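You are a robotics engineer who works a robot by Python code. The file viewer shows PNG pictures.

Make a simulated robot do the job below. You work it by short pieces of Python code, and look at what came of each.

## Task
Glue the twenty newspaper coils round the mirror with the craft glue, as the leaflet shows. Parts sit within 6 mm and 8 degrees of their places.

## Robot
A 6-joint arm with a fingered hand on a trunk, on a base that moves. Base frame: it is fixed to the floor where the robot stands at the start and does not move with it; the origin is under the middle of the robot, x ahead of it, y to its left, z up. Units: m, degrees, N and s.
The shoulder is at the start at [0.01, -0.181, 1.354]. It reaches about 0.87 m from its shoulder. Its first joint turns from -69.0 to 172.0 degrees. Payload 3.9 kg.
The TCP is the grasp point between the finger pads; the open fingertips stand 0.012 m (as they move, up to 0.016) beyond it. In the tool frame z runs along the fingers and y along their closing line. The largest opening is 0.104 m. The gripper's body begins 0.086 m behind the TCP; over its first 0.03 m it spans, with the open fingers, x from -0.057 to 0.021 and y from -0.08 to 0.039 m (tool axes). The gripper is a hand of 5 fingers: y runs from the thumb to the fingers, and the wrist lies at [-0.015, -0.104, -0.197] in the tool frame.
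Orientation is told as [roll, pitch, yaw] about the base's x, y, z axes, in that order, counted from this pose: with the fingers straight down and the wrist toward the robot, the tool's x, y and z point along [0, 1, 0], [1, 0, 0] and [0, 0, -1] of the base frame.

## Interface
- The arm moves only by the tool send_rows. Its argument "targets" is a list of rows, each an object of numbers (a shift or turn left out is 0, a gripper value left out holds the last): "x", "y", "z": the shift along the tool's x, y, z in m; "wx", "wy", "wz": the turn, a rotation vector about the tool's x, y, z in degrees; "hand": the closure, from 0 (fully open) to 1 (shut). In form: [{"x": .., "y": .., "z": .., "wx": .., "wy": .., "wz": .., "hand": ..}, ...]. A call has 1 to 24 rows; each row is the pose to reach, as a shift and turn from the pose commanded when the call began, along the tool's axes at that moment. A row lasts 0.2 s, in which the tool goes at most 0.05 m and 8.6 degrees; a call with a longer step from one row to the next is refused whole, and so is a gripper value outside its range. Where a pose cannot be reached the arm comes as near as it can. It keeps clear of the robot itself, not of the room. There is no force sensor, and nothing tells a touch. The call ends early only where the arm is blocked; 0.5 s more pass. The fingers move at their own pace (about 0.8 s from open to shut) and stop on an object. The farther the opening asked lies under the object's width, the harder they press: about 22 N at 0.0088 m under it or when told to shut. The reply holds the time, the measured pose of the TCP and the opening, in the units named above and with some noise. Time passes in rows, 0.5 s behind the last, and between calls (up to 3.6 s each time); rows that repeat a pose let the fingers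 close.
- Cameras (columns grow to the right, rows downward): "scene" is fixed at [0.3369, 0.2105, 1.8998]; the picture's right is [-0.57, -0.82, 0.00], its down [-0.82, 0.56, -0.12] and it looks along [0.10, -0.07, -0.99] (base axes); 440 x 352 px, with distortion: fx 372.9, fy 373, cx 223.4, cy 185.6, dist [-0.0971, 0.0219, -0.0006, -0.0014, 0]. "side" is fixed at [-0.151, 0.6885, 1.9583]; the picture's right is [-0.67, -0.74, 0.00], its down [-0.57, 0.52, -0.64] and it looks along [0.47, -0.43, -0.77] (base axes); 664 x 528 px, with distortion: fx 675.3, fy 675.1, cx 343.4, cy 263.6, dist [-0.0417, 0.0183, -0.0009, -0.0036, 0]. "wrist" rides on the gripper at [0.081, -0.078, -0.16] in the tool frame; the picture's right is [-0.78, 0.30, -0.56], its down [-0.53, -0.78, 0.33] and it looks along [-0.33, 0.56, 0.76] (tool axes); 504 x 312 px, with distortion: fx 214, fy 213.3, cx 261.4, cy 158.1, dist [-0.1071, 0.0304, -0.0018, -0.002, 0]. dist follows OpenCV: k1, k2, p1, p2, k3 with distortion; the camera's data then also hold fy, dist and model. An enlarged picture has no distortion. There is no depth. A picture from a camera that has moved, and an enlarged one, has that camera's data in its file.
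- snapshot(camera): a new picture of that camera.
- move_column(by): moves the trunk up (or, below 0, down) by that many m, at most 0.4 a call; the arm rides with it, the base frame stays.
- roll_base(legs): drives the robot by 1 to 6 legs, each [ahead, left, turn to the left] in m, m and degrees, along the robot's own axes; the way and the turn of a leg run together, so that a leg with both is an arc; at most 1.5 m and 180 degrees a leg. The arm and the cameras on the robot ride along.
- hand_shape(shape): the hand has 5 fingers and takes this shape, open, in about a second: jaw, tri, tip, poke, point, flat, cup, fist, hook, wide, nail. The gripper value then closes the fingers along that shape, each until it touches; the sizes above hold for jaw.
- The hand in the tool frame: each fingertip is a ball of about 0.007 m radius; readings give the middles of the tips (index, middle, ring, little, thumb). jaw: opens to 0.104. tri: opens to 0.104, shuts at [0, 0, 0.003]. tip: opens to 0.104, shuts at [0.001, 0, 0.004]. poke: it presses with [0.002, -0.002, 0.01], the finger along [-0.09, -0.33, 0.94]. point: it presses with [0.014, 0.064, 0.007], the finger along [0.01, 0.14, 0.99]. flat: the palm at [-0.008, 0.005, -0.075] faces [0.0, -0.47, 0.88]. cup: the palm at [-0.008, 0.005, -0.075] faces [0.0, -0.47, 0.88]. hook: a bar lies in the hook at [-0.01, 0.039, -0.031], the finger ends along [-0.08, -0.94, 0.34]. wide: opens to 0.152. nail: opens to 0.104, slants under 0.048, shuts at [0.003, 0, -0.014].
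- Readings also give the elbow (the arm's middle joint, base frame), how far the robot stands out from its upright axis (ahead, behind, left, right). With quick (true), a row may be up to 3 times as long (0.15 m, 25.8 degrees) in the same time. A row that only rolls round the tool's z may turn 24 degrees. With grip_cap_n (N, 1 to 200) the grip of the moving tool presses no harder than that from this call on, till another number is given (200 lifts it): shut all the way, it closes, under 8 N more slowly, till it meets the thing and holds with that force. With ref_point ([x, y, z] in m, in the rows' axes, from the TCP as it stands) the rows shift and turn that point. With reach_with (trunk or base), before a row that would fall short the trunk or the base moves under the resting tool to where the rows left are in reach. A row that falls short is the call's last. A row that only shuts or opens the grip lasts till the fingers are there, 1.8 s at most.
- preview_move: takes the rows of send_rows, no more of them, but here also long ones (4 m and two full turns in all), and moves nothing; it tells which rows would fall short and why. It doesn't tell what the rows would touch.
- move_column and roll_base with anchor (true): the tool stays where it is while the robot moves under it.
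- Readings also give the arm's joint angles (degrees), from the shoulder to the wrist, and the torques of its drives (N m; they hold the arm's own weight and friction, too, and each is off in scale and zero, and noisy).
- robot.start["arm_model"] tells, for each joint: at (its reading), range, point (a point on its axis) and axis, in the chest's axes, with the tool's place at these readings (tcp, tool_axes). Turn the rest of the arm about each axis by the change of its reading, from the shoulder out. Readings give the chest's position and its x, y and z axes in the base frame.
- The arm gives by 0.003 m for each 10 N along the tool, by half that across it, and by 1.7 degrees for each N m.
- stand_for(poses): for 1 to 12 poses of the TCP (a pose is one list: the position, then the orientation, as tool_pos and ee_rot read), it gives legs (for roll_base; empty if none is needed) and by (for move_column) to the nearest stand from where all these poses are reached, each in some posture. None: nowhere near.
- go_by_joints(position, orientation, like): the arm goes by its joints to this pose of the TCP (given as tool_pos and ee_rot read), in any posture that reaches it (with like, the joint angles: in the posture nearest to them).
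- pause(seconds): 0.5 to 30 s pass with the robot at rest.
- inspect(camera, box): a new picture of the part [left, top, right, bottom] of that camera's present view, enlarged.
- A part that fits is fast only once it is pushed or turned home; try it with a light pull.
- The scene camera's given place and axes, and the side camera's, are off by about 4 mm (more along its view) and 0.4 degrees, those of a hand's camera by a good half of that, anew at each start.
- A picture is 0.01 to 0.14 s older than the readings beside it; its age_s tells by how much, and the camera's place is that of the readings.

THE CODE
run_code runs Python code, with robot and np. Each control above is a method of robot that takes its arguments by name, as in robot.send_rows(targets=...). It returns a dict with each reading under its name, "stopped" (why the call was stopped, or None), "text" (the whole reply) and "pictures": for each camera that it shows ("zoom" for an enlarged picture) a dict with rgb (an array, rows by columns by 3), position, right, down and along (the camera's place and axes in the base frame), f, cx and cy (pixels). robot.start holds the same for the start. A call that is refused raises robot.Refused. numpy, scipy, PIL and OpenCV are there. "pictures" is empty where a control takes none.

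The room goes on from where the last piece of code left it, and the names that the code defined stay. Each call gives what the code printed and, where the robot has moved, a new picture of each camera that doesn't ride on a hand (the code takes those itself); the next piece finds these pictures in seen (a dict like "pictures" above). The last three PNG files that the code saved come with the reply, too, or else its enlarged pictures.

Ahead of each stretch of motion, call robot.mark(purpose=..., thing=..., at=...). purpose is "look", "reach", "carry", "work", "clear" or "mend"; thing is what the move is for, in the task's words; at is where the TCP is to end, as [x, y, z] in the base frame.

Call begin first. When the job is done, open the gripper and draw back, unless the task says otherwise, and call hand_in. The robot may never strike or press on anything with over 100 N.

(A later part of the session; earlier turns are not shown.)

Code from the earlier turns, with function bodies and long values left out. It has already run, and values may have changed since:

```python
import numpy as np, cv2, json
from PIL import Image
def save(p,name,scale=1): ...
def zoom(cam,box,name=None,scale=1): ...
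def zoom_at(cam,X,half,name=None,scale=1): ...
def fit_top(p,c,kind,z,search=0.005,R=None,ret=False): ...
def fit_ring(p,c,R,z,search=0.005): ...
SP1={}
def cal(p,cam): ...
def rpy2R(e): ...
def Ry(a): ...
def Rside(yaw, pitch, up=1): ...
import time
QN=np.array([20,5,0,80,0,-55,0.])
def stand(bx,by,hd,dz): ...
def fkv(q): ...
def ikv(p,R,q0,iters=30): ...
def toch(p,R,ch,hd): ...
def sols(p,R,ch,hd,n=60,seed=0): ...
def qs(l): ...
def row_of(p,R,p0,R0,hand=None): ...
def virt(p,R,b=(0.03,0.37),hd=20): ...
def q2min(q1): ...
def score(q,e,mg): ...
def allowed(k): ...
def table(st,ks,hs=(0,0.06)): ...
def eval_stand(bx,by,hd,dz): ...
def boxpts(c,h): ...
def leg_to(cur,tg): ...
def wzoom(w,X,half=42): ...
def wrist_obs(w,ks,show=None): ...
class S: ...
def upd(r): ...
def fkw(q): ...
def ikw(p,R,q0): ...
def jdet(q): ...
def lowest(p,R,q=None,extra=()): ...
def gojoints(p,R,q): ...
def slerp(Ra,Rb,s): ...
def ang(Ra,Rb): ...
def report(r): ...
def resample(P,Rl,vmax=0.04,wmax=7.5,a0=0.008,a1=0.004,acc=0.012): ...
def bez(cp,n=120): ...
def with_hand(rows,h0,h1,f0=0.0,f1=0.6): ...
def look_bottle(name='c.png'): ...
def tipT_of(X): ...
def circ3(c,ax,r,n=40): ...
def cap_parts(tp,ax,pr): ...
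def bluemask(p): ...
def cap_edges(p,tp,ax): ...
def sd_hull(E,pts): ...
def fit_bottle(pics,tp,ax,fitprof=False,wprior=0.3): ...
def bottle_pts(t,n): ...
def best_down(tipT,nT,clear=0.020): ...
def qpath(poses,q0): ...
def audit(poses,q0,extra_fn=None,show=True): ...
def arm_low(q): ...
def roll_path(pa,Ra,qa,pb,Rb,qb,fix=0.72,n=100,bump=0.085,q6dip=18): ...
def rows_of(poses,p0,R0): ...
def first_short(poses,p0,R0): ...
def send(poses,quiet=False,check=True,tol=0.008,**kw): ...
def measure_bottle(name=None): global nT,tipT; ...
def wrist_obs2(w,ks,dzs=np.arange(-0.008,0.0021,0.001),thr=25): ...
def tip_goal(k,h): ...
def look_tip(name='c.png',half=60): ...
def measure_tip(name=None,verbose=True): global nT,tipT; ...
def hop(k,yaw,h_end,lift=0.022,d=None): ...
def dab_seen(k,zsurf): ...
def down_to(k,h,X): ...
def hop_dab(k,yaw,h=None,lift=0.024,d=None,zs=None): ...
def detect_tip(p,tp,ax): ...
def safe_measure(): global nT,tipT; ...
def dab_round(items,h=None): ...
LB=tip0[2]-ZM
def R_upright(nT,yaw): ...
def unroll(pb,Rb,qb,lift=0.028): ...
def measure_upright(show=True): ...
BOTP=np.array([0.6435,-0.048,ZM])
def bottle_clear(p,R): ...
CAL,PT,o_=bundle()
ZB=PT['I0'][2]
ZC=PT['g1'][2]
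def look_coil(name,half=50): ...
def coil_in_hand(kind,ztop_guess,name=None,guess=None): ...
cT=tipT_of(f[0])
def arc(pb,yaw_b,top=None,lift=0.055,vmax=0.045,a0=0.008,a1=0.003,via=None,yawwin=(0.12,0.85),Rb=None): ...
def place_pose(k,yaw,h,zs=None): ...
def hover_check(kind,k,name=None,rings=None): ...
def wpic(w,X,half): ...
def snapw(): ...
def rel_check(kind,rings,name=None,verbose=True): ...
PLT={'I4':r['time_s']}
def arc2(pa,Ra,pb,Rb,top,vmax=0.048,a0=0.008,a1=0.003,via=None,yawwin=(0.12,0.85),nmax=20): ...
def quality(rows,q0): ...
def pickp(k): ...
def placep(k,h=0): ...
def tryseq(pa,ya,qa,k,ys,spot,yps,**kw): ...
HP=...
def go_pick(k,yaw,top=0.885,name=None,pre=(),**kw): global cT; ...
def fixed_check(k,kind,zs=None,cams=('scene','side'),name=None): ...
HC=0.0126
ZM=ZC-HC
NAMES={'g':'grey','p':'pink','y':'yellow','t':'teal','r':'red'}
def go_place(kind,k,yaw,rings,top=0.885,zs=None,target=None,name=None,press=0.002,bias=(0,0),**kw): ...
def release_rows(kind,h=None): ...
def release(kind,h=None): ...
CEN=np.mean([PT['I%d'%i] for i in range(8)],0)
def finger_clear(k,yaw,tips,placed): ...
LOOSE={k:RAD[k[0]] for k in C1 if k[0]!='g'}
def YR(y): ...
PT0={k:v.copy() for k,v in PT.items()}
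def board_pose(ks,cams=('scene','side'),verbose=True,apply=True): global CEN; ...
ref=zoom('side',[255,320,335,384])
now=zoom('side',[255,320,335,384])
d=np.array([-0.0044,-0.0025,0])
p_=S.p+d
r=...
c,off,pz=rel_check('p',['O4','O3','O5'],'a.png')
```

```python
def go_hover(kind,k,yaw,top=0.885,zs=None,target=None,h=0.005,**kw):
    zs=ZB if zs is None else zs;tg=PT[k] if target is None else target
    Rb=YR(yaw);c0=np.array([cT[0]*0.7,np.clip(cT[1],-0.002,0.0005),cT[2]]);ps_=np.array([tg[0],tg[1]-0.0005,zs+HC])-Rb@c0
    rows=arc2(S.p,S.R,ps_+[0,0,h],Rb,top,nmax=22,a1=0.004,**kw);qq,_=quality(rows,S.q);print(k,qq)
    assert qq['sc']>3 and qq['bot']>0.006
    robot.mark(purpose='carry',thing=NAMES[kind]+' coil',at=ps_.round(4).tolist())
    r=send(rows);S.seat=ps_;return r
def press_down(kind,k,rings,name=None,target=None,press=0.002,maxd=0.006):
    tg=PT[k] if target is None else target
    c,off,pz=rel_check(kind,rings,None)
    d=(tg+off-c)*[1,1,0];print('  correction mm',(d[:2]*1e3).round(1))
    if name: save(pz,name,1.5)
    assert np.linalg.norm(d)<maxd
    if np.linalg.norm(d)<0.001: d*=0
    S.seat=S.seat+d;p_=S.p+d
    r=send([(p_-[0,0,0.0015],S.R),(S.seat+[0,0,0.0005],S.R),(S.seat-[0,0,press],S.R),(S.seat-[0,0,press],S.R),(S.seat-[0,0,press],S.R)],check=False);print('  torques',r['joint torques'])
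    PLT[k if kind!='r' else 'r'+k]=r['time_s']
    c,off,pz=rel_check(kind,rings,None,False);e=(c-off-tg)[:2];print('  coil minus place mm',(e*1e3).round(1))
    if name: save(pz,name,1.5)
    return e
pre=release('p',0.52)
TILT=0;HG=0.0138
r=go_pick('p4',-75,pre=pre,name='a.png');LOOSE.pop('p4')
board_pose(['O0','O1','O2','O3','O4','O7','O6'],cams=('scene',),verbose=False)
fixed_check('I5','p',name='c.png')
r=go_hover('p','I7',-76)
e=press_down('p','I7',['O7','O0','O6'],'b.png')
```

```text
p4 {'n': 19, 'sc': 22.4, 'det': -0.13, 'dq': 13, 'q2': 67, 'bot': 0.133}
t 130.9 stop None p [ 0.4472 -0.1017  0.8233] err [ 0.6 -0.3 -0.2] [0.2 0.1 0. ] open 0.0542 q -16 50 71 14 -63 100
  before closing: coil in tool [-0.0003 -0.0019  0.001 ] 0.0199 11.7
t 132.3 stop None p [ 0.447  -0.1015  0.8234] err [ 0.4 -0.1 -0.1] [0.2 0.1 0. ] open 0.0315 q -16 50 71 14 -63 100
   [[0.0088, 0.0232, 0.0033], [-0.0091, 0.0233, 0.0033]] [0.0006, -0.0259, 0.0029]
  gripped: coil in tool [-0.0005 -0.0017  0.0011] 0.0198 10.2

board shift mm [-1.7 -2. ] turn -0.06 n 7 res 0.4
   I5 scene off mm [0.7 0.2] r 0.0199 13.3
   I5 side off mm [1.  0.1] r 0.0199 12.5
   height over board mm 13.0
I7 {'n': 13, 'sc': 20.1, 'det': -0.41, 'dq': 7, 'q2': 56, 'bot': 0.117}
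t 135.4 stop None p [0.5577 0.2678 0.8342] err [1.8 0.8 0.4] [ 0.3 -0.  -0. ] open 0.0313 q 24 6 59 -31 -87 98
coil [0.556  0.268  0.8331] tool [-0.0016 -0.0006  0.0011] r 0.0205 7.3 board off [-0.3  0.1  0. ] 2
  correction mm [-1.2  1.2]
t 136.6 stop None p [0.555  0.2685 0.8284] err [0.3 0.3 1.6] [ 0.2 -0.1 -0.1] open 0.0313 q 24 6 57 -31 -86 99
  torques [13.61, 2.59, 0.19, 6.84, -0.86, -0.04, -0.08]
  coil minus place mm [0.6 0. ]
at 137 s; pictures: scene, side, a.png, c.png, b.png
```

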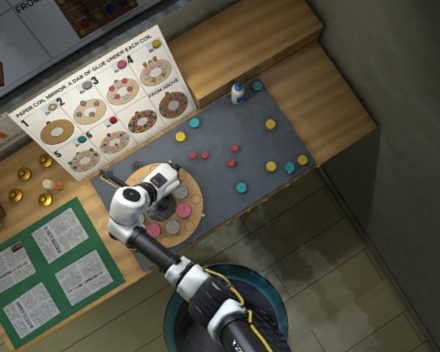

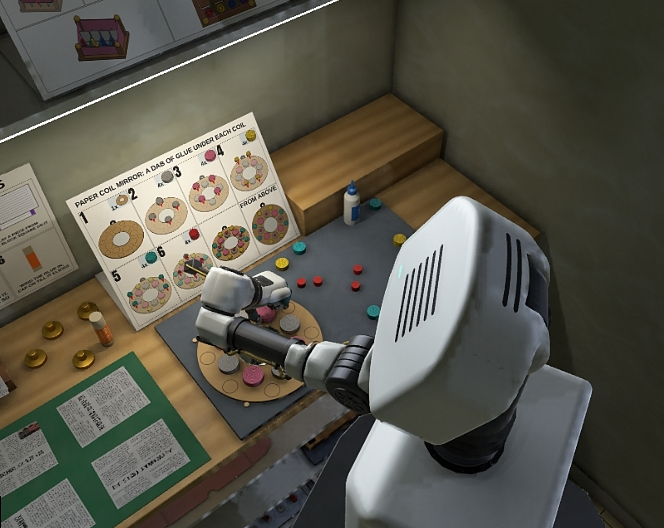

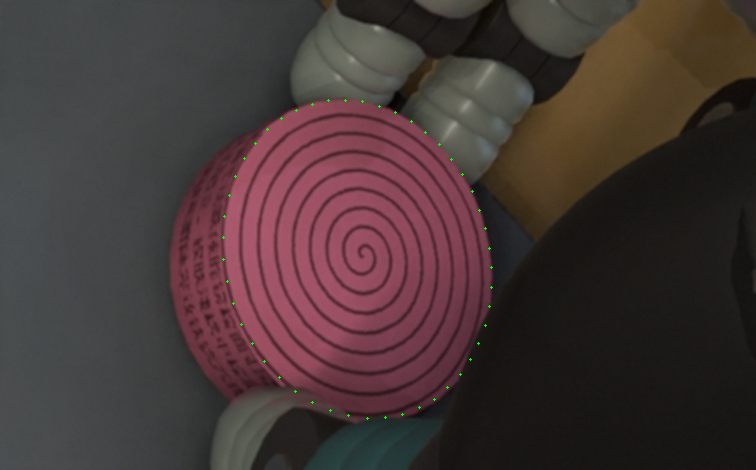

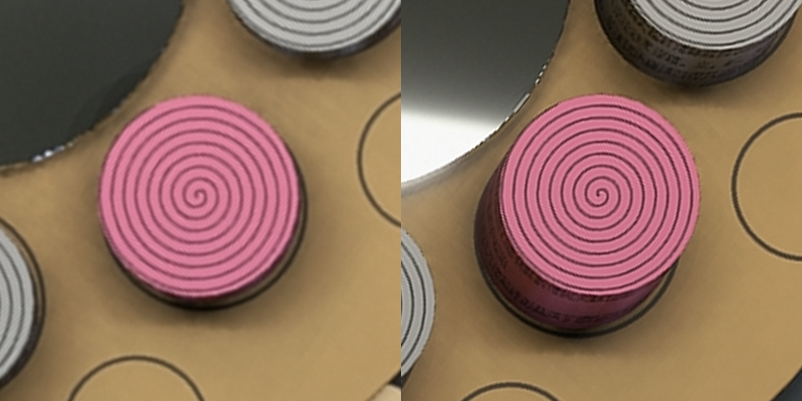

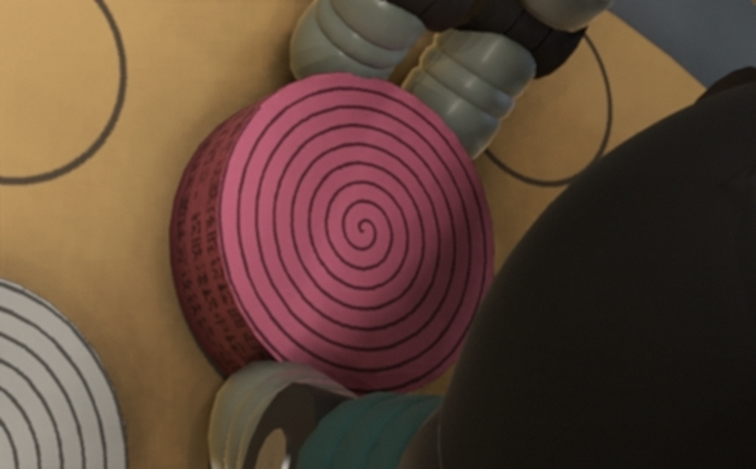

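```python
pre=release('p',0.52)
TILT=-2.5
pk=np.array([PT['I5'][0]+0.0007,PT['I5'][1],ZB+0.0148])
rows=arc2(pre[-1][0],pre[-1][1],pk,YR(42),0.872,nmax=21,a1=0.002,yawwin=(0.15,0.8));print(quality(rows,S.q)[0],min(x[0][2] for x in rows[3:-4]))
robot.mark(purpose='reach',thing='pink coil, to try the glue',at=pk.round(4).tolist())
r=send(pre+with_hand(rows,0.52,0.50))
w=snapw();pz=wpic(w,S.pm,52);f=fit_top(pz,PT['I5'],'p',ZB+HC,0.006);print(tipT_of(f[0]).round(4),f[1:]);save(pz,'a.png',1.5)
fixed_check('I7','p',name='c.png')
```

```text
{'n': 19, 'sc': 21.5, 'det': -0.45, 'dq': 8, 'q2': 36, 'bot': 0.243} 0.8632135589488292
t 142.0 stop None p [0.4518 0.2734 0.8319] err [ 0.1 -0.4  2. ] [ 0.1 -0.1  0.2] open 0.0501 q -15 33 104 42 -49 -17
[0.0028 0.0003 0.0042] (np.float64(0.020052758577296572), np.float64(8.581441331741116))
   I7 scene off mm [0.2 1.4] r 0.0198 12.9
   I7 side off mm [0.4 1.3] r 0.0198 10.8
   height over board mm 13.0
at 142 s; pictures: scene, side, a.png, c.png
```

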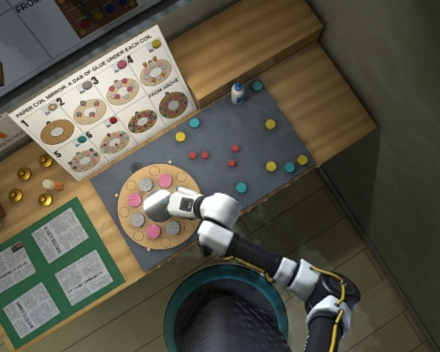

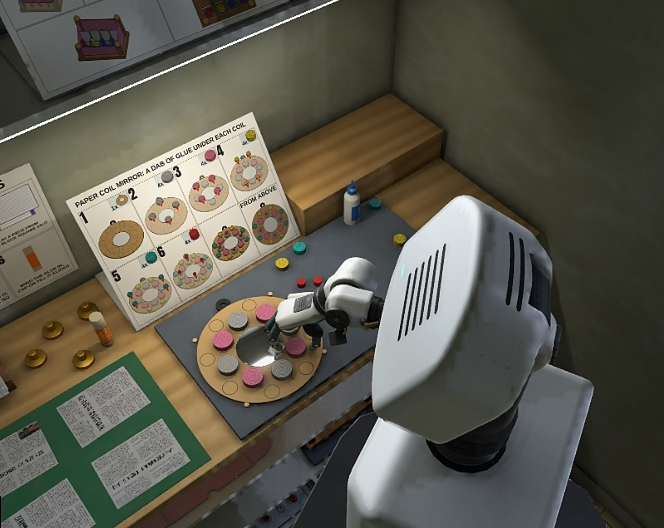

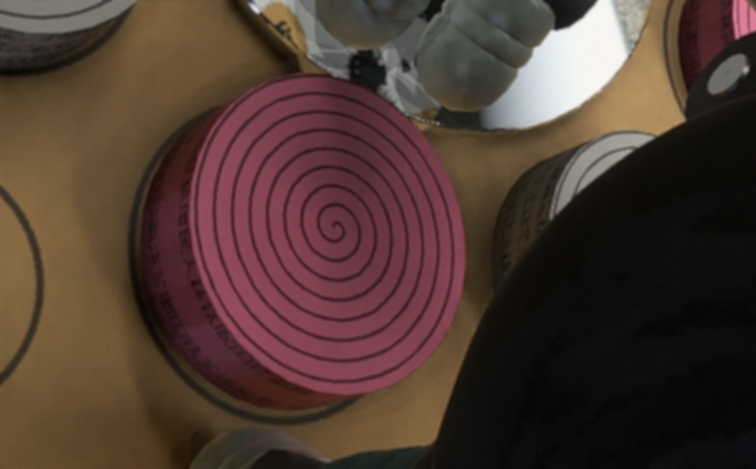

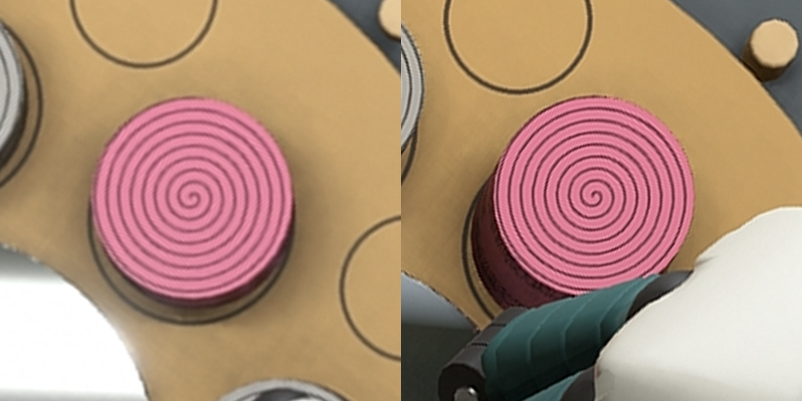

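```python
board_pose(['O0','O1','O2','O3','O4','O7'],verbose=False)
pn=S.p+S.R@np.array([0.0022,0.0005,0.0])-[0,0,0.0022]
robot.mark(purpose='work',thing='pink coil, light pull on the glue',at=(pn+[0,0,0.003]).round(4).tolist())
r=send([(pn,S.R,0.50),(pn,S.R,0.72)],check=False,grip_cap_n=4);print(r['fingertips'],r['joint torques'])
ref=zoom('side',[255,320,335,384]);fixed_check('I5','p',cams=('side',));board_pose(['O2','O3','O4'],cams=('side',),apply=False)
r=send([(pn+[0,0,0.002],S.R),(pn+[0,0,0.004],S.R)],check=False);print(r['fingertips'],r['joint torques'])
now=zoom('side',[255,320,335,384]);fixed_check('I5','p',cams=('side',));board_pose(['O2','O3','O4'],cams=('side',),apply=False)
Image.fromarray(np.hstack([ref['rgb'],now['rgb']]).astype(np.uint8)).save('b.png')
w=snapw();save(wpic(w,S.pm,52),'a.png',1.5)
```

```text
board shift mm [-3.5  0.3] turn 0.13 n 11 res 0.3
t 143.1 stop None p [0.4514 0.2746 0.8292] err [ 0.8 -1.2  1.5] [ 0.1 -0.1  0.1] open 0.0409 q -15 32 104 42 -49 -17
[[0.0086, 0.0273, 0.0035], [-0.0096, 0.0273, 0.0027], [-0.0258, -0.0071, -0.0604], [-0.0356, -0.0077, -0.065], [0.0007, -0.0272, 0.0035]] [4.87, 7.97, 0.15, 7.01, -0.46, 0.55, -0.03]
   I5 side off mm [1. 0.] r 0.0199 8.4
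O2 side [-3.7  0.2] 100 | O3 side [-3.7 -0.1] 100 | O4 side [-3.5  0.1] 98 | 
board shift mm [-3.6  0.2] turn 0.1 n 3 res 0.1
t 144.1 stop None p [0.4506 0.2752 0.8308] err [ 0.  -0.6 -0.9] [-0.  -0.   0.2] open 0.0349 q -15 33 105 42 -49 -16
[[0.0086, 0.0249, 0.004], [-0.009, 0.0254, 0.004], [-0.0248, -0.0053, -0.0628], [-0.0369, -0.0058, -0.0678], [-0.0003, -0.0244, 0.0031]] [7.34, 8.76, 0.25, 8.43, -0.54, 1.13, -0.09]
   I5 side off mm [1.5 0.4] r 0.0198 7.6
O2 side [-3.2  0.7] 100 | O3 side [-3.   0.5] 100 | O4 side [-2.9  0.6] 98 | 
board shift mm [-3.   0.7] turn 0.13 n 3 res 0.1
at 144 s; pictures: scene, side, b.png, a.png
```

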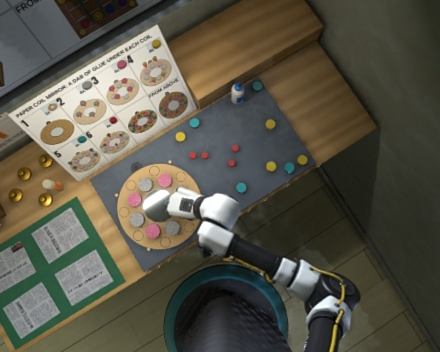

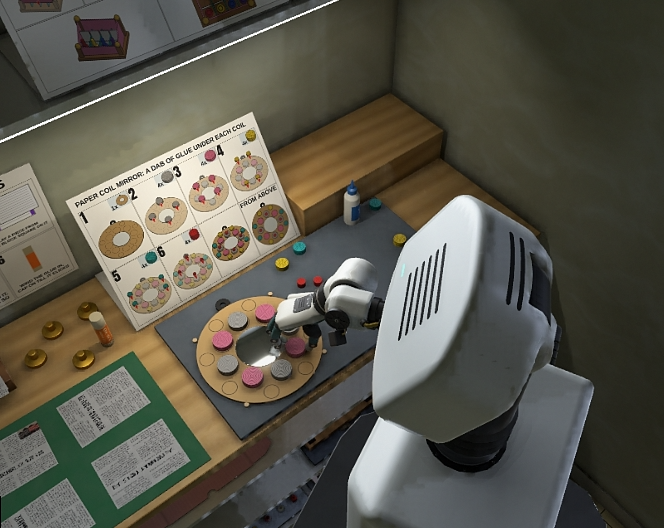

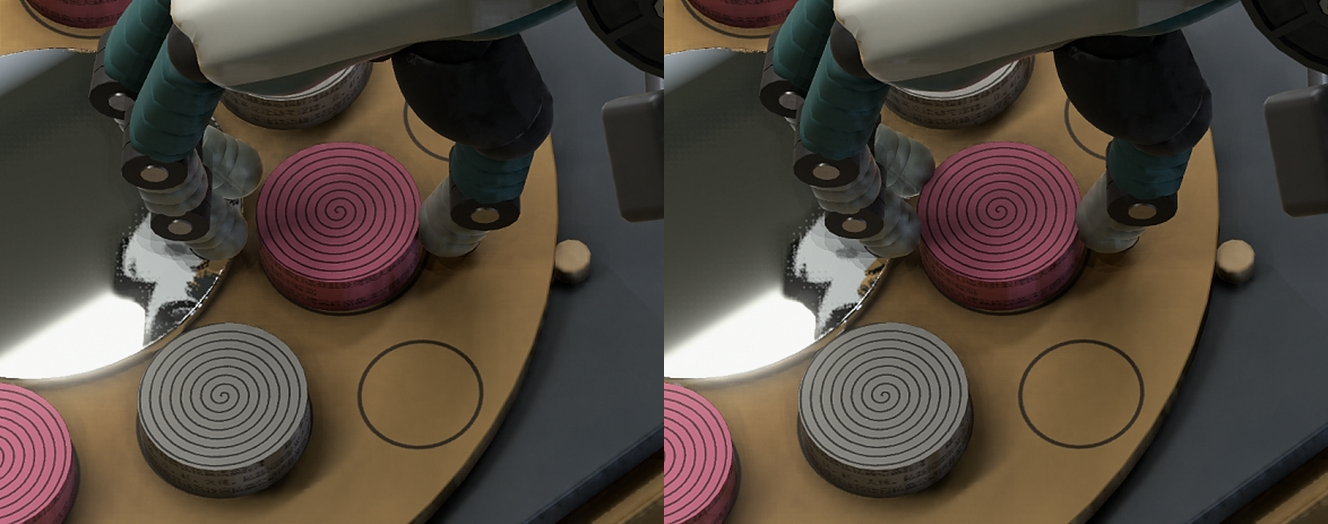

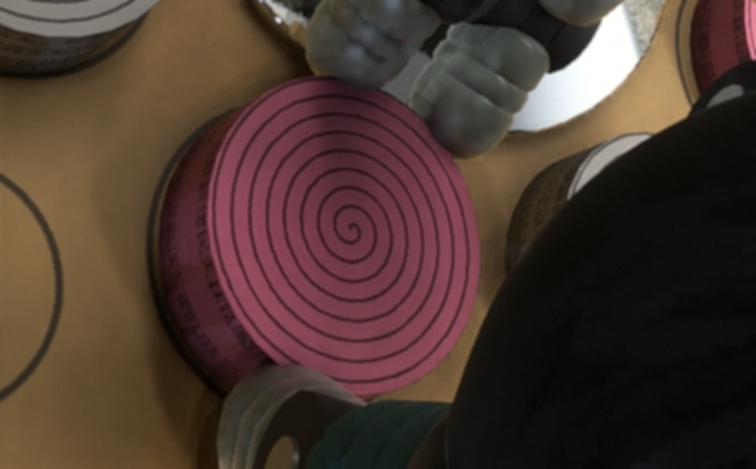

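```python
ref=now;p_=S.p.copy()
r=send([(p_+[0,0,0.0015],S.R),(p_+[0,0,0.0032],S.R)],check=False);print(r['fingertips'],r['joint torques'])
now=zoom('side',[255,320,335,384]);fixed_check('I5','p',cams=('side',));fixed_check('I4','g');board_pose(['O2','O3','O4'],cams=('side',),apply=False)
Image.fromarray(np.hstack([ref['rgb'],now['rgb']]).astype(np.uint8)).save('b.png')
w=snapw();save(wpic(w,S.pm,52),'a.png',1.5)
```

```text
t 144.8 stop None p [0.4514 0.2762 0.8348] err [ 0.8  0.4 -0.1] [0.1 0.1 0.2] open 0.0343 q -15 33 105 41 -49 -16
[[0.0086, 0.0249, 0.004], [-0.0087, 0.023, 0.0035], [-0.0248, -0.0053, -0.0628], [-0.0369, -0.0058, -0.0678], [-0.0003, -0.0244, 0.0031]] [6.32, 9.17, 0.26, 8.48, -0.57, 0.9, -0.01]
   I5 side off mm [ 3.4 -0.1] r 0.0198 7.6
   I4 scene off mm [-0.3  1.7] r 0.0198 10.1
   I4 side off mm [1.1 0.7] r 0.0198 10.0
   height over board mm 15.3
O2 side [-2.   1.1] 100 | O3 side [-1.5  0.4] 100 | O4 side [-1.1 -0. ] 98 | 
board shift mm [-1.2  1.2] turn 0.5 n 3 res 0.3
at 145 s; pictures: scene, side, b.png, a.png
```

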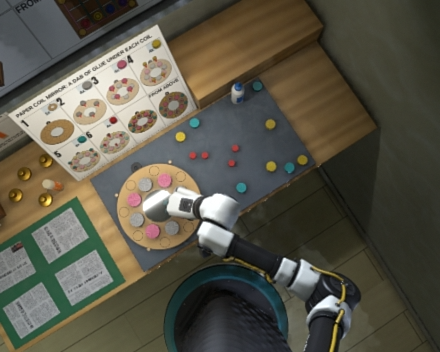

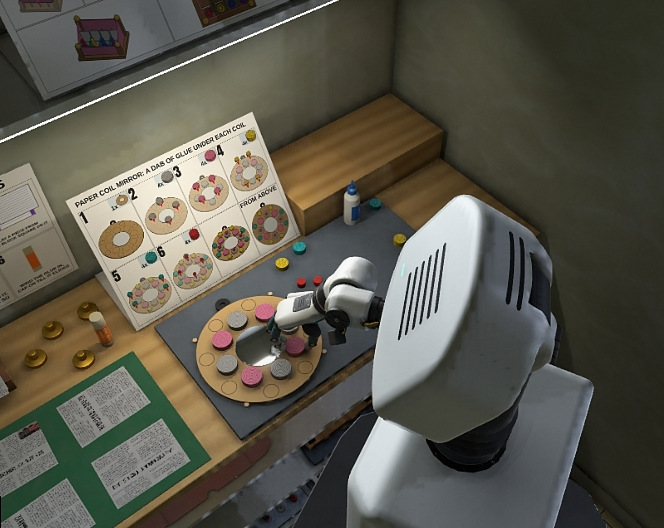

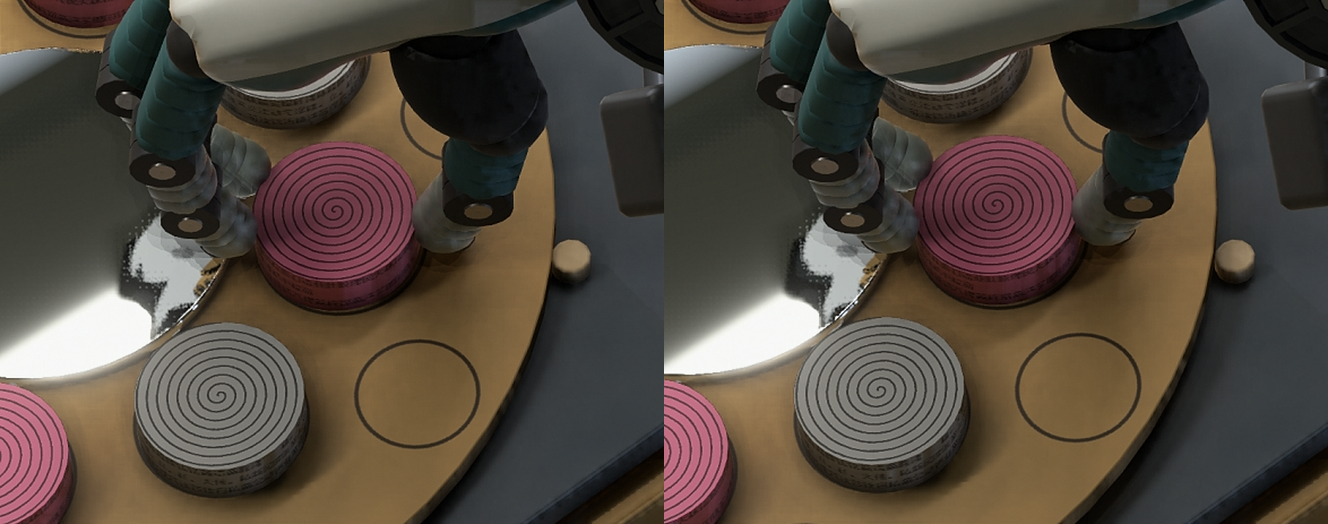

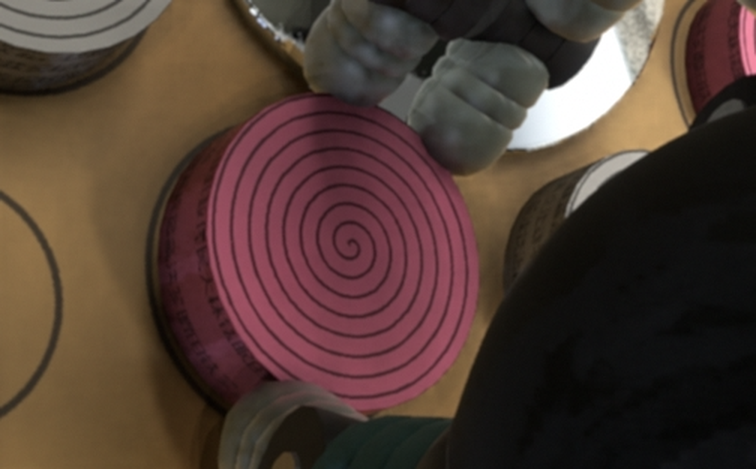

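```python
p_=S.p-[0,0,0.004]
robot.mark(purpose='clear',thing='pink coil',at=(p_+[0,0,0.08]).round(4).tolist())
pup=p_+[0.01,-0.02,0.075]
rows=[(S.p-[0,0,0.002],S.R,0.72),(p_,S.R,0.72),(p_,S.R,0.50)]+with_hand(resample(bez([p_,p_+[0,0,0.05],pup]),[S.R]*120,vmax=0.035,a0=0.008,a1=0.02),0.5,0.36,0.4,1)
r=send(rows,grip_cap_n=8)
board_pose(['O0','O1','O2','O3','O4','O7'],verbose=False)
pq=[cal(zoom_at('scene',BOTP+[0,0,0.08],36),'scene'),cal(zoom_at('side',BOTP+[0,0,0.08],55),'side')]
t,n,_,e=fit_bottle(pq,BOTP+[0,0,LB],np.array([0,0,1.]));print(t,n,e)
BOTP=np.array([t[0],t[1],ZM])
for yaw in (-25,-18):
    Rg=Rside(yaw,14,1);fwd=np.array([np.cos(np.radians(yaw)),np.sin(np.radians(yaw)),0])
    pg=BOTP+[0,0,0.052]-Rg[:,2]*0.003
    qg,e=ikw(pg,Rg,[20,36,0,45,127,50,5]);ppre=pg-fwd*0.095+[0,0,0.065];qpre,e2=ikw(ppre,Rg,qg);print(yaw,qs([qg,qpre]),e,e2,jdet(qg),lowest(pg,Rg),arm_low(qg))
    X=(Rg@HP[:,:3].T).T+pg
    print(min((round(float(np.hypot(max(0,np.linalg.norm((x-PT[k])[:2])-rr),max(0,x[2]-ZC))-hp[3]),4),k) for x,hp in zip(X,HP) for k,rr in LOOSE.items()))
for s in np.linspace(0,1,11):
    q=S.q+(qpre-S.q)*s;p,R=fkw(q);print(round(s,1),p.round(3),np.round(lowest(p,R)[0],3),round(arm_low(q),3),round(bottle_clear(p,R),3))
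```

```text
t 147.6 stop None p [0.4604 0.2548 0.906 ] err [-0.2 -1.   0.1] [0.1 0.1 0.2] open 0.0684 q -20 49 114 47 -47 -2

board shift mm [-2.5  1.2] turn -0.03 n 12 res 0.4
[ 0.64355004 -0.04818667  0.93535839] [ 0.00750841 -0.00672944  0.99994917] 0.1137802859844845
-25 44 29 2 98 45 29 | 170 52 2 -34 115 151 0.027655689420863643 1.3006148323140618 (np.float64(-0.38034631312420236), np.float64(0.03243558867172864)) (np.float64(0.8213396520897406), np.int64(7), array([ 0.58785606, -0.0442837 ,  0.83033965])) 0.8569288512166866
(0.0172, 'r3')
-18 41 30 3 91 41 35 | 19 69 80 164 110 172 0.014433675382442775 0.8942352475970392 (np.float64(-0.33166211999164563), np.float64(0.029801134487412357)) (np.float64(0.8213396520897406), np.int64(7), array([ 0.58779554, -0.05110018,  0.83033965])) 0.851903824744894
(0.0192, 'r3')
0.0 [0.461 0.258 0.907] 0.894 1.017 0.331
0.1 [0.511 0.301 0.959] 0.939 1.031 1.273
0.2 [0.565 0.316 1.034] 1.013 1.05 1.249
0.3 [0.615 0.293 1.119] 1.074 1.072 1.228
0.4 [0.654 0.234 1.199] 1.085 1.083 1.189
0.5 [0.673 0.147 1.26 ] 1.099 1.097 1.127
0.6 [0.668 0.047 1.292] 1.116 1.114 1.067
0.7 [ 0.639 -0.044  1.292] 1.134 1.134 1.008
0.8 [ 0.592 -0.109  1.267] 1.112 1.158 0.999
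0.9 [ 0.537 -0.14   1.23 ] 1.112 1.185 1.037
1.0 [ 0.484 -0.133  1.194] 1.133 1.205 1.081
at 148 s; pictures: scene, side, 624_zoom.png, 625_zoom.png, 626_zoom.png
```

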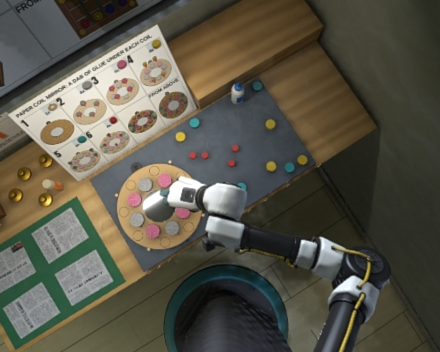

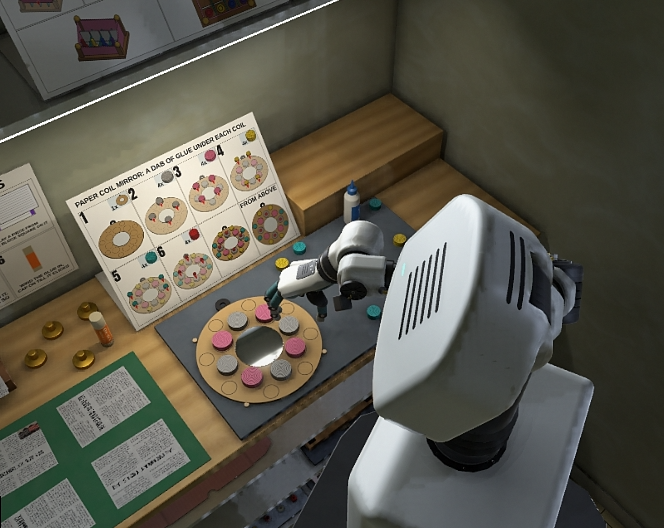

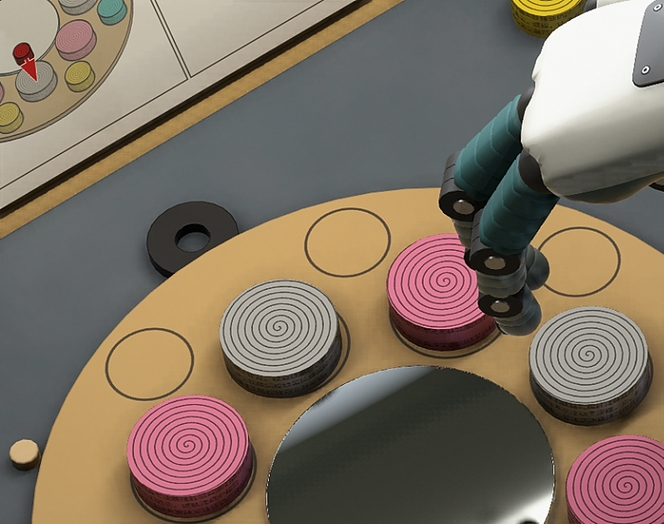

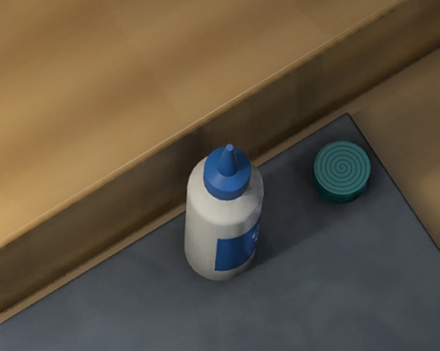

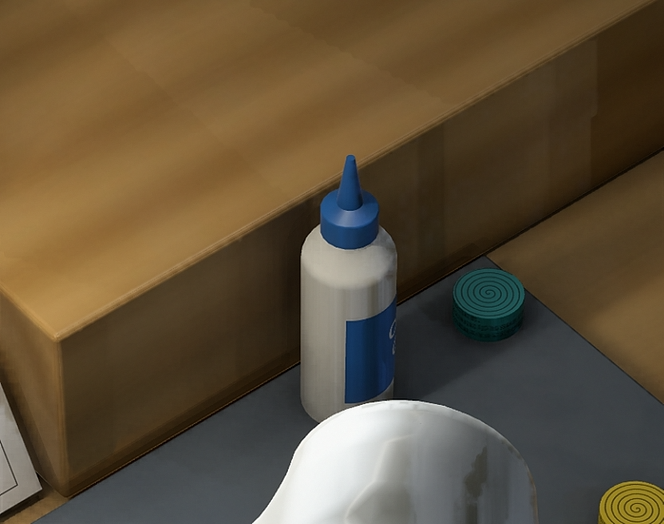

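```python
TILT=0
def detv(q):
    pp,RR,pts,axs=fkv(q);J=np.concatenate([np.cross(axs,pp[:,None]-pts),0.3*axs],2);return np.linalg.det(J)*1e3
need={'y1':range(-40,71,15),'y2':list(range(-90,121,15)),'y3':list(range(-90,121,15)),'y4':list(range(-90,131,10)),'t1':[-60,-45,-30],'t2':[-75,-65,-55],'t3':list(range(-90,121,15)),'t4':list(range(-90,131,10)),
 'O0':[100,110,-65],'O1':[-25,-15,65],'O2':[20,30,110],'O3':[55,65,75],'O4':[20,30,100,110],'O5':[-25,-15,65],'O6':[10,20,30],'O7':[55,65,75],'I2':range(30,101,15),'I4':range(0,101,15),'r3':range(-60,91,15)}
Ps=[];Rs=[];Ks=[];Ys=[]
for k,yy in need.items():
    for y in yy: Ps.append(PT[k]+[0,0,0.003]);Rs.append(rpy2R([0,0,y]));Ks.append(k);Ys.append(y)
Ps=np.array(Ps);Rs=np.array(Rs);Ks=np.array(Ks);Ys=np.array(Ys)
Qi=np.tile(QN,(len(Ps),1));Qi[:,4]=np.clip(Ys*0.6,-20,70);Qi[:,6]=-Ys*0.6+20
GY=[-25,-15,-5,5];Pg=np.array([BOTP+[0,0,0.05]]*4);Rgs=np.array([Rside(y,14,1) for y in GY])
def eval2(st):
    ch=stand(*st);hd=st[2];sc=np.full(len(Ps),99.);q=Qi
    for h in (0,0.045):
        p,R=toch(Ps+[0,0,h],Rs,ch,hd);q,e,mg=ikv(p,R,q,22)
        sc=np.minimum.reduce([sc,score(q,e,mg),(-detv(q)-0.1)*100])
    d={k:(int(sc[Ks==k].max()),int(Ys[Ks==k][sc[Ks==k].argmax()])) for k in need}
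    p,R=toch(Pg,Rgs,ch,hd);q,e,mg=ikv(p,R,np.array([10,25,0,60,120,50,0.]),25)
    sg=np.where(e<3e-4,np.minimum(mg,(detv(q)-0.2)*100),-30);d['bottle']=(int(sg.max()),GY[int(sg.argmax())])
    return d
res=[];t=time.time()
for bx in (-0.03,0.0,0.025,0.045):
  for by in (0.32,0.35,0.38,0.41,0.44):
    for hd in (16,22,28,34,40):
      for dz in (0,-0.03):
        d=eval2((bx,by,hd,dz));w_=sorted(d,key=lambda k:d[k][0])
        res.append((d[w_[0]][0],bx,by,hd,dz,[(k,d[k]) for k in w_[:6]]))
for r_ in sorted(res,reverse=True)[:12]: print(r_)
print(eval2((-0.027,0.458,22.2,0)))
print(time.time()-t)
```

```text
(11, 0.045, 0.44, 28, 0, [('y4', (11, 130)), ('t2', (11, -55)), ('t4', (15, 130)), ('y3', (16, 120)), ('y2', (19, -90)), ('t3', (19, -75))])
(11, 0.025, 0.41, 28, 0, [('t2', (11, -55)), ('t4', (16, 130)), ('O2', (18, 110)), ('y3', (19, 120)), ('y4', (20, 130)), ('O3', (23, 75))])
(10, 0.025, 0.38, 28, 0, [('t4', (10, 130)), ('O3', (12, 75)), ('y3', (16, 120)), ('y4', (17, 130)), ('O2', (17, 110)), ('t2', (18, -55))])
(9, 0.045, 0.44, 22, -0.03, [('O2', (9, 110)), ('t4', (11, 130)), ('t3', (14, -60)), ('y3', (16, 120)), ('t2', (16, -55)), ('y4', (17, 130))])
(9, 0.025, 0.41, 22, -0.03, [('O2', (9, 110)), ('O3', (13, 75)), ('t2', (15, -55)), ('t4', (16, 130)), ('y4', (18, 120)), ('O0', (21, 100))])
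(8, 0.045, 0.41, 22, 0, [('O3', (8, 75)), ('O2', (13, 110)), ('t2', (14, -55)), ('O1', (20, 65)), ('t4', (22, 130)), ('O0', (23, 100))])
(8, 0.0, 0.41, 28, -0.03, [('t4', (8, 130)), ('t2', (9, -55)), ('y3', (14, 120)), ('O2', (15, 110)), ('y4', (16, 130)), ('t3', (16, -60))])
(8, 0.0, 0.38, 34, 0, [('t4', (8, 130)), ('y3', (11, 120)), ('t2', (13, -55)), ('y4', (17, 130)), ('O0', (21, 100)), ('y2', (22, -90))])
(7, 0.045, 0.41, 28, 0, [('t4', (7, 130)), ('y3', (10, 120)), ('y4', (17, 130)), ('O2', (17, 110)), ('t2', (19, -55)), ('O3', (20, 75))])
(5, 0.045, 0.44, 16, -0.03, [('O2', (5, 110)), ('t2', (7, -55)), ('O3', (9, 75)), ('O1', (17, 65)), ('O0', (18, 100)), ('y4', (21, 100))])
(4, 0.0, 0.38, 28, 0, [('t2', (4, -55)), ('O0', (13, -65)), ('O3', (16, 75)), ('O2', (18, 110)), ('t4', (21, 130)), ('y4', (22, 130))])
(4, 0.0, 0.35, 28, 0, [('O3', (4, 75)), ('O0', (7, -65)), ('t2', (14, -55)), ('t4', (18, 130)), ('O2', (18, 110)), ('y4', (21, 130))])
{'y1': (25, -10), 'y2': (26, -45), 'y3': (25, -90), 'y4': (8, 50), 't1': (14, -30), 't2': (-68, -55), 't3': (30, -60), 't4': (17, 60), 'O0': (8, -65), 'O1': (34, 65), 'O2': (15, 110), 'O3': (34, 75), 'O4': (33, 100), 'O5': (36, 65), 'O6': (33, 30), 'O7': (26, 55), 'I2': (36, 60), 'I4': (38, 75), 'r3': (40, -45), 'bottle': (-30, -25)}
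23.678001165390015
at 148 s; pictures: none, as the robot has not moved
```

```python
YA=np.arange(-100,151,10)
def table2(st,ks):
    ch=stand(*st);hd=st[2];print('     ',' '.join('%4d'%y for y in YA))
    Q=np.tile(QN,(len(YA),1));Q[:,4]=np.clip(YA*0.6,-20,70);Q[:,6]=-YA*0.6+20
    for k in ks:
        s=np.full(len(YA),99.);q=Q
        for h in (0,0.045):
            p,R=toch(np.tile(PT[k]+[0,0,h],(len(YA),1)),np.array([rpy2R([0,0,y]) for y in YA]),ch,hd);q,e,mg=ikv(p,R,q,30)
            s=np.minimum.reduce([s,score(q,e,mg),(-detv(q)-0.1)*100])
        print('%-5s'%k,' '.join('%4d'%v if v>0 else '   .' for v in s))
ks=['y1','y2','y3','y4','t1','t2','t3','t4','r1','r2','r3','r4']+['O%d'%i for i in range(8)]+['I0','I2','I4','I6']
for st in [(0.03,0.41,24,0)]:
    table2(st,ks)
    for y in (-25,-15,-5): print(y,qs(sols(BOTP+[0,0,0.05],Rside(y,14,1),stand(*st),st[2])))
    print(qs(sols(PT['y4'],YR(125),stand(*st),st[2])),'/',qs(sols(PT['t4'],YR(130),stand(*st),st[2])))
```

```text
-100  -90  -80  -70  -60  -50  -40  -30  -20  -10    0   10   20   30   40   50   60   70   80   90  100  110  120  130  140  150
y1       5   14   20   25   29   32   34   37   38   35   32   31   31   33   35   31   25   17    .    .    .    .    .    .    .    .
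y2      23   29   36   30   22   13    5    .    .    .    .    .    .    5   13   12    .    .    .    .    .    .    .    .    .    .
y3      15   20   15    9    0    .    .    .    .    .    .    .    .    .    .    .    .    .    0   11   17   23   28   22   16   12
y4       .    .    .    .    .    .    .    .    .    .    .    .    .    .    .    .    .    .    5   18   21   20   19   19   15    9
t1       .    9   17   22   26   29   32   34   34   30   28   27   28   31   26   20    .    .    .    .    .    .    .    .    .    .
t2       .    .    .    .    2   10   11    9    4    .    .    .    .    .    .    .    .    .    .    .    .    .    .    .    .    .
t3       0    6   12   19   26   26   22   15    9    2    .    .    .    .    .    .    .    .    .    1    9   19   27   25   17   10
t4       .    .    .    .    .    .    .    .    .    .    .    .    .    .    .    .    .    .    .    5   14   18   21   24   21   17
r1       9   13   17   22   27   32   33   38   43   38   33   30   28   29   31   35   41   38   34   29   24   17    .    .    .    .
r2       7   12   16   21   27   33   39   44   41   35   30   26   23   21   21   24   30   39   36   31   26   18   11    .    .    .
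r3       9   14   19   25   32   38   31   23   16    9    3    0    .    .    .    3   14   24   31   27   22   17    7    .    .    .
r4       4   10   15   21   28   35   31   24   16    9    3    .    .    .    .    .    0   10   21   31   35   26   19   12    5    0
O0       .    5   10    8    7    6    6    7    9   12   16   20   25   30   33   35   37   36   32   27   20    9    .    .    .    .
O1       .    .    .    .    .    .    .    .    .    .    .    .    .    3   10   17   24   28   31   28   23   18   14   10    7    .
O2       .    .    .    .    .    .    .    .    .    .    .    .    .    .    .    .    .    0   10   18   20   15    9    4    .    .
O3       .    .    .    .    .    .    .    .    .    .    .    .    .    .    .    .    6   12   17   19   20   17   10    3    .    .
O4       .    .    .    .    .    .    .    .    .    .    .    .    8   17   19   20   21   22   24   27   29   28   19   11    2    .
O5       1    0    .    .    .    .    2    6   12   18   25   27   26   24   23   22   23   26   31   38   37   29   20   11    4    .
O6       6   10   15   20   18   13   12   16   21   26   32   35   33   33   34   37   41   47   43   35   27   20   12    6    1    .
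O7      12   16   20   21   21   21   22   23   25   27   30   34   37   38   40   43   40   37   33   28   21   12    .    .    .    .
I0      10   13   11    9    8    8    9   10   11   13   15   19   24   31   38   41   42   41   36   30   24   18   13    .    .    .
I2       .    .    .    .    .    .    .    .    .    .    .    .    .    .    .    3   13   23   30   27   22   16   11    6    1    .
I4       .    .    .    .    .    .    .    .    .    .    .    .    .    4   12   21   25   26   28   31   28   21   13    6    .    .
I6       3    8    9    3    .    .    0    4    9   14   21   28   32   32   33   34   37   39   43   38   30   22   14    7    1    .
-25 16 25 23 -73 -57 -143 | 12 31 51 125 64 10
-15 8 28 32 -76 -49 -142 | 4 34 58 126 57 10
-5 2 32 36 -84 -41 -134 | -1 37 62 125 48 13
6 57 7 -101 96 1 | -8 59 45 93 -94 -148 / -10 57 33 -90 93 15 | -16 61 62 97 -90 -140
at 148 s; pictures: none, as the robot has not moved
```

```python
def YRL(y,lean): return rpy2R([0,0,y])@Ry(lean)
print('wrist offset for lean +20 at yaw 0',(YRL(0,20)@np.array([-0.015,-0.104,-0.197])).round(3))
def table3(ks,lean,ch=None,Rc=None):
    ch=S.ch if ch is None else ch;Rc=S.Rc if Rc is None else Rc
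    print('L%3d '%lean,' '.join('%4d'%y for y in YA))
    Q=np.tile(QN,(len(YA),1));Q[:,4]=np.clip(YA*0.6,-20,70);Q[:,6]=-YA*0.6+20
    for k in ks:
        s=np.full(len(YA),99.);q=Q
        for h in (0,0.045):
            p=(np.tile(PT[k]+[0,0,h],(len(YA),1))-ch)@Rc;R=Rc.T@np.array([YRL(y,lean) for y in YA]);q,e,mg=ikv(p,R,q,30)
            s=np.minimum.reduce([s,score(q,e,mg),(-detv(q)-0.1)*100])
        print('%-5s'%k,' '.join('%4d'%v if v>0 else '   .' for v in s))
for lean in (0,20,-20): table3(['y2','y3','y4','t1','t2','t3','t4','O0','O1','O2','O3','O4','O5','O6','O7'],lean)
for th_,h in ((14,0.052),(17,0.052)):
    for y in (-12,-5,0,8,15):
        q,e=ikw(BOTP+[0,0,h],Rside(y,th_,1),[15,36,0,50,127,45,5]);print(th_,y,qs([q]),round(e,4),round(jdet(q)[0],2))
```

```text
wrist offset for lean +20 at yaw 0 [-0.104 -0.081  0.18 ]
L  0  -100  -90  -80  -70  -60  -50  -40  -30  -20  -10    0   10   20   30   40   50   60   70   80   90  100  110  120  130  140  150
y2       6   15   21   25   27   29   23   17   13    9    8    9    .    .    .    .    .    .    .    .    .    .    .    .    .    .
y3      18   24   27   19   10    .    .    .    .    .    .    .    .    .    .    7   14   21   20   14    .    .    .    .    .    .
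y4      13    0    .    .    .    .    .    .    .    .    .    .    .    .    .   13    .    .    .    .    .    .    .    .    .    .
t1       .    .    .    .    .    8   13   16   18   18   17   14    .    .    .    .    .    .    .    .    .    .    .    .    .    .
t2       .    .    .    .    .    .    .    .    .    .    .    .    .    .    .    .    .    .    .    .    .    .    .    .    .    .
t3       5   10   16   23   30   30   22   15    7    .    .    .    .    .    .    .    .    7   17   27   35   27   19   13    6    0
t4      20   12    .    .    .    .    .    .    .    .    .    .    .    .    .    .   13   19   10    .    .    .    .    .    .    .
O0       .    .    .    4   13   18   21   22   24   27   29   31   33   34   32   30   26   19    2    .    .    .    .    .    .    .
O1       .    .    5    3    1    0    0    1    2    5    9   13   18   23   29   31   33   34   31   26   19    3    .    .    .    .
O2       .    .    .    .    .    .    .    .    .    .    .    .    .    .    3   13   23   30   31   26   21   15   10    5    1    .
O3       .    .    .    .    .    .    .    .    .    .    .    .    .    6   14   21   27   32   34   30   24   17   10    3    .    .
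O4       2    .    .    .    .    .    .    .    3    9   16   24   26   26   27   28   30   32   35   38   33   24   16    8    0    .
O5       4    9   14   16   13   16   19   24   30   36   35   32   30   28   28   29   32   39   46   38   29   21   13    6    0    .
O6      13   16   21   25   30   35   37   38   38   38   35   33   33   33   36   41   37   33   28   22   12    .    .    .    .    .
O7       .    .    8   15   21   25   28   31   33   35   34   34   34   35   33   30   25   17    .    .    .    .    .    .    .    .
L 20  -100  -90  -80  -70  -60  -50  -40  -30  -20  -10    0   10   20   30   40   50   60   70   80   90  100  110  120  130  140  150
y2      26   29   30   23   15    8    3    1    4    .    .    .    .    .    .    .    .    .    .    .    .    .    .    .    .    .
y3      23   22   12    2    .    .    .    .    .    .    .    .    9   20    8    .    .    .    .    .    .    .    .    .    .    .
y4       .    .    .    .    .    .    .    .    .    .    .    .    .    .    .    .    .    .    .    .    .    .    .    .    .    .
t1       .    5   13   17   20   21   19   17   18    4    .    .    .    .    .    .    .    .    .    .    .    .    .    .    .    .
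t2       .    .    .    .    .    .    .    .    .    .    .    .    .    .    .    .    .    .    .    .    .    .    .    .    .    .
t3      20   27   35   29   21   12    4    .    .    .    .    .    .    4   14   25   31   28   23   16    9    3    .    .    .    .
t4       7    .    .    .    .    .    .    .    .    .    .    .    2    7    .    .    .    .    .    .    .    .    .    .    .    .
O0       .   11   15   15   17   20   23   28   28   28   29   32   31   25   17    .    .    .    .    .    .    .    .    .    .    .
O1       .    .    .    .    .    .    0    4    9   16   23   31   34   36   34   29   22    7    .    .    .    .    .    .    .    .
O2       .    .    .    .    .    .    .    .    .    .    .    5   12   22   34   37   34   27   21   15   10    7    .    .    .    .
O3       .    .    .    .    .    .    .    .    .    0    9   19   28   31   34   37   39   32   23   15    8    1    .    .    .    .
O4       .    .    .    .    .    .    6   14   23   26   24   24   24   25   29   36   43   38   29   19   10    3    .    .    .    .
O5       8    6    9   13   19   25   33   29   24   21   19   20   22   26   35   42   38   32   23   14    8    2    .    .    .    .
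O6      23   29   30   29   26   29   34   29   26   24   24   27   32   35   29   21    .    .    .    .    .    .    .    .    .    .
O7      13   20   25   29   31   33   33   29   27   27   28   31   30   23   10    .    .    .    .    .    .    .    .    .    .    .
L-20  -100  -90  -80  -70  -60  -50  -40  -30  -20  -10    0   10   20   30   40   50   60   70   80   90  100  110  120  130  140  150
y2       .    .    .    .   11   18   23   27   26   19   12    8    3    2    7    2    .    .    .    .    .    .    .    .    .    .
y3       6   10   14   19   25   32   29   20   10    .    .    .    .    .    .    .    .    .    .   15   24   17    .    .    .    .
y4      16   21   27   25   16    5    .    .    .    .    .    .    .    .    .    .    .    .    8    .    .    .    .    .    .    .
t1       .    .    .    .    .    .    .    .    7   14   18   21   20   21   21   15    .    .    .    .    .    .    .    .    .    .
t2       .    .    .    .    .    .    .    .    .    .    .    .    .    .    .    .    .    .    .    .    .    .    .    .    .    .
t3       .    .    4    9   14   20   27   34   35   27   19   10    2    .    .    .    .    .    .    2    9   19   29   29   21   13
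t4      10   15   20   26   24   16    5    .    .    .    .    .    .    .    .    .    .    .    .    8   16    .    .    .    .    .
O0       .    .    .    .    .    .    .    7   15   18   19   20   23   26   30   32   35   36   33   29   23   14    .    .    .    .
O1       .    .    .    .    .    .    3    0    .    .    .    .    0    4    9   15   21   27   32   34   36   32   26   21    8    .
O2       .    3    0    .    .    .    .    .    .    .    .    .    .    .    .    .    .    0    7   18   29   32   25   19   12    6
O3       .    .    .    .    .    .    .    .    .    .    .    .    .    .    .    .    4   14   23   28   30   33   32   24   16    8
O4       .    .    0    6    0    .    .    .    .    .    .    .    3   10   19   25   24   25   25   25   28   34   38   32   23   13
O5       .    0    4    9   14   19   17    9   11   14   19   24   31   30   27   25   24   23   23   27   34   43   36   27   18    9
O6       .    .    5   14   20   25   29   32   33   34   33   32   32   30   28   28   30   33   39   39   35   29   22   10    .    .
O7       .    .    .    .    .    .   10   17   23   27   30   33   31   30   30   31   34   36   33   28   21    .    .    .    .    .
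14 -12 21 34 35 114 40 16 0.0079 0.25
14 -5 27 33 22 93 33 35 0.0003 0.0
14 0 25 34 22 86 30 41 0.0001 0.0
14 8 28 33 12 53 28 70 0.0162 -0.12
14 15 22 33 17 34 26 89 0.0668 -0.03
17 -12 25 34 28 112 38 17 0.0 0.13
17 -5 19 36 35 113 33 17 0.0 0.21
17 0 17 37 36 109 28 20 0.0 0.19
17 8 17 38 33 90 22 37 0.0 0.09
17 15 15 36 33 61 17 64 0.0295 0.04
at 148 s; pictures: none, as the robot has not moved
```

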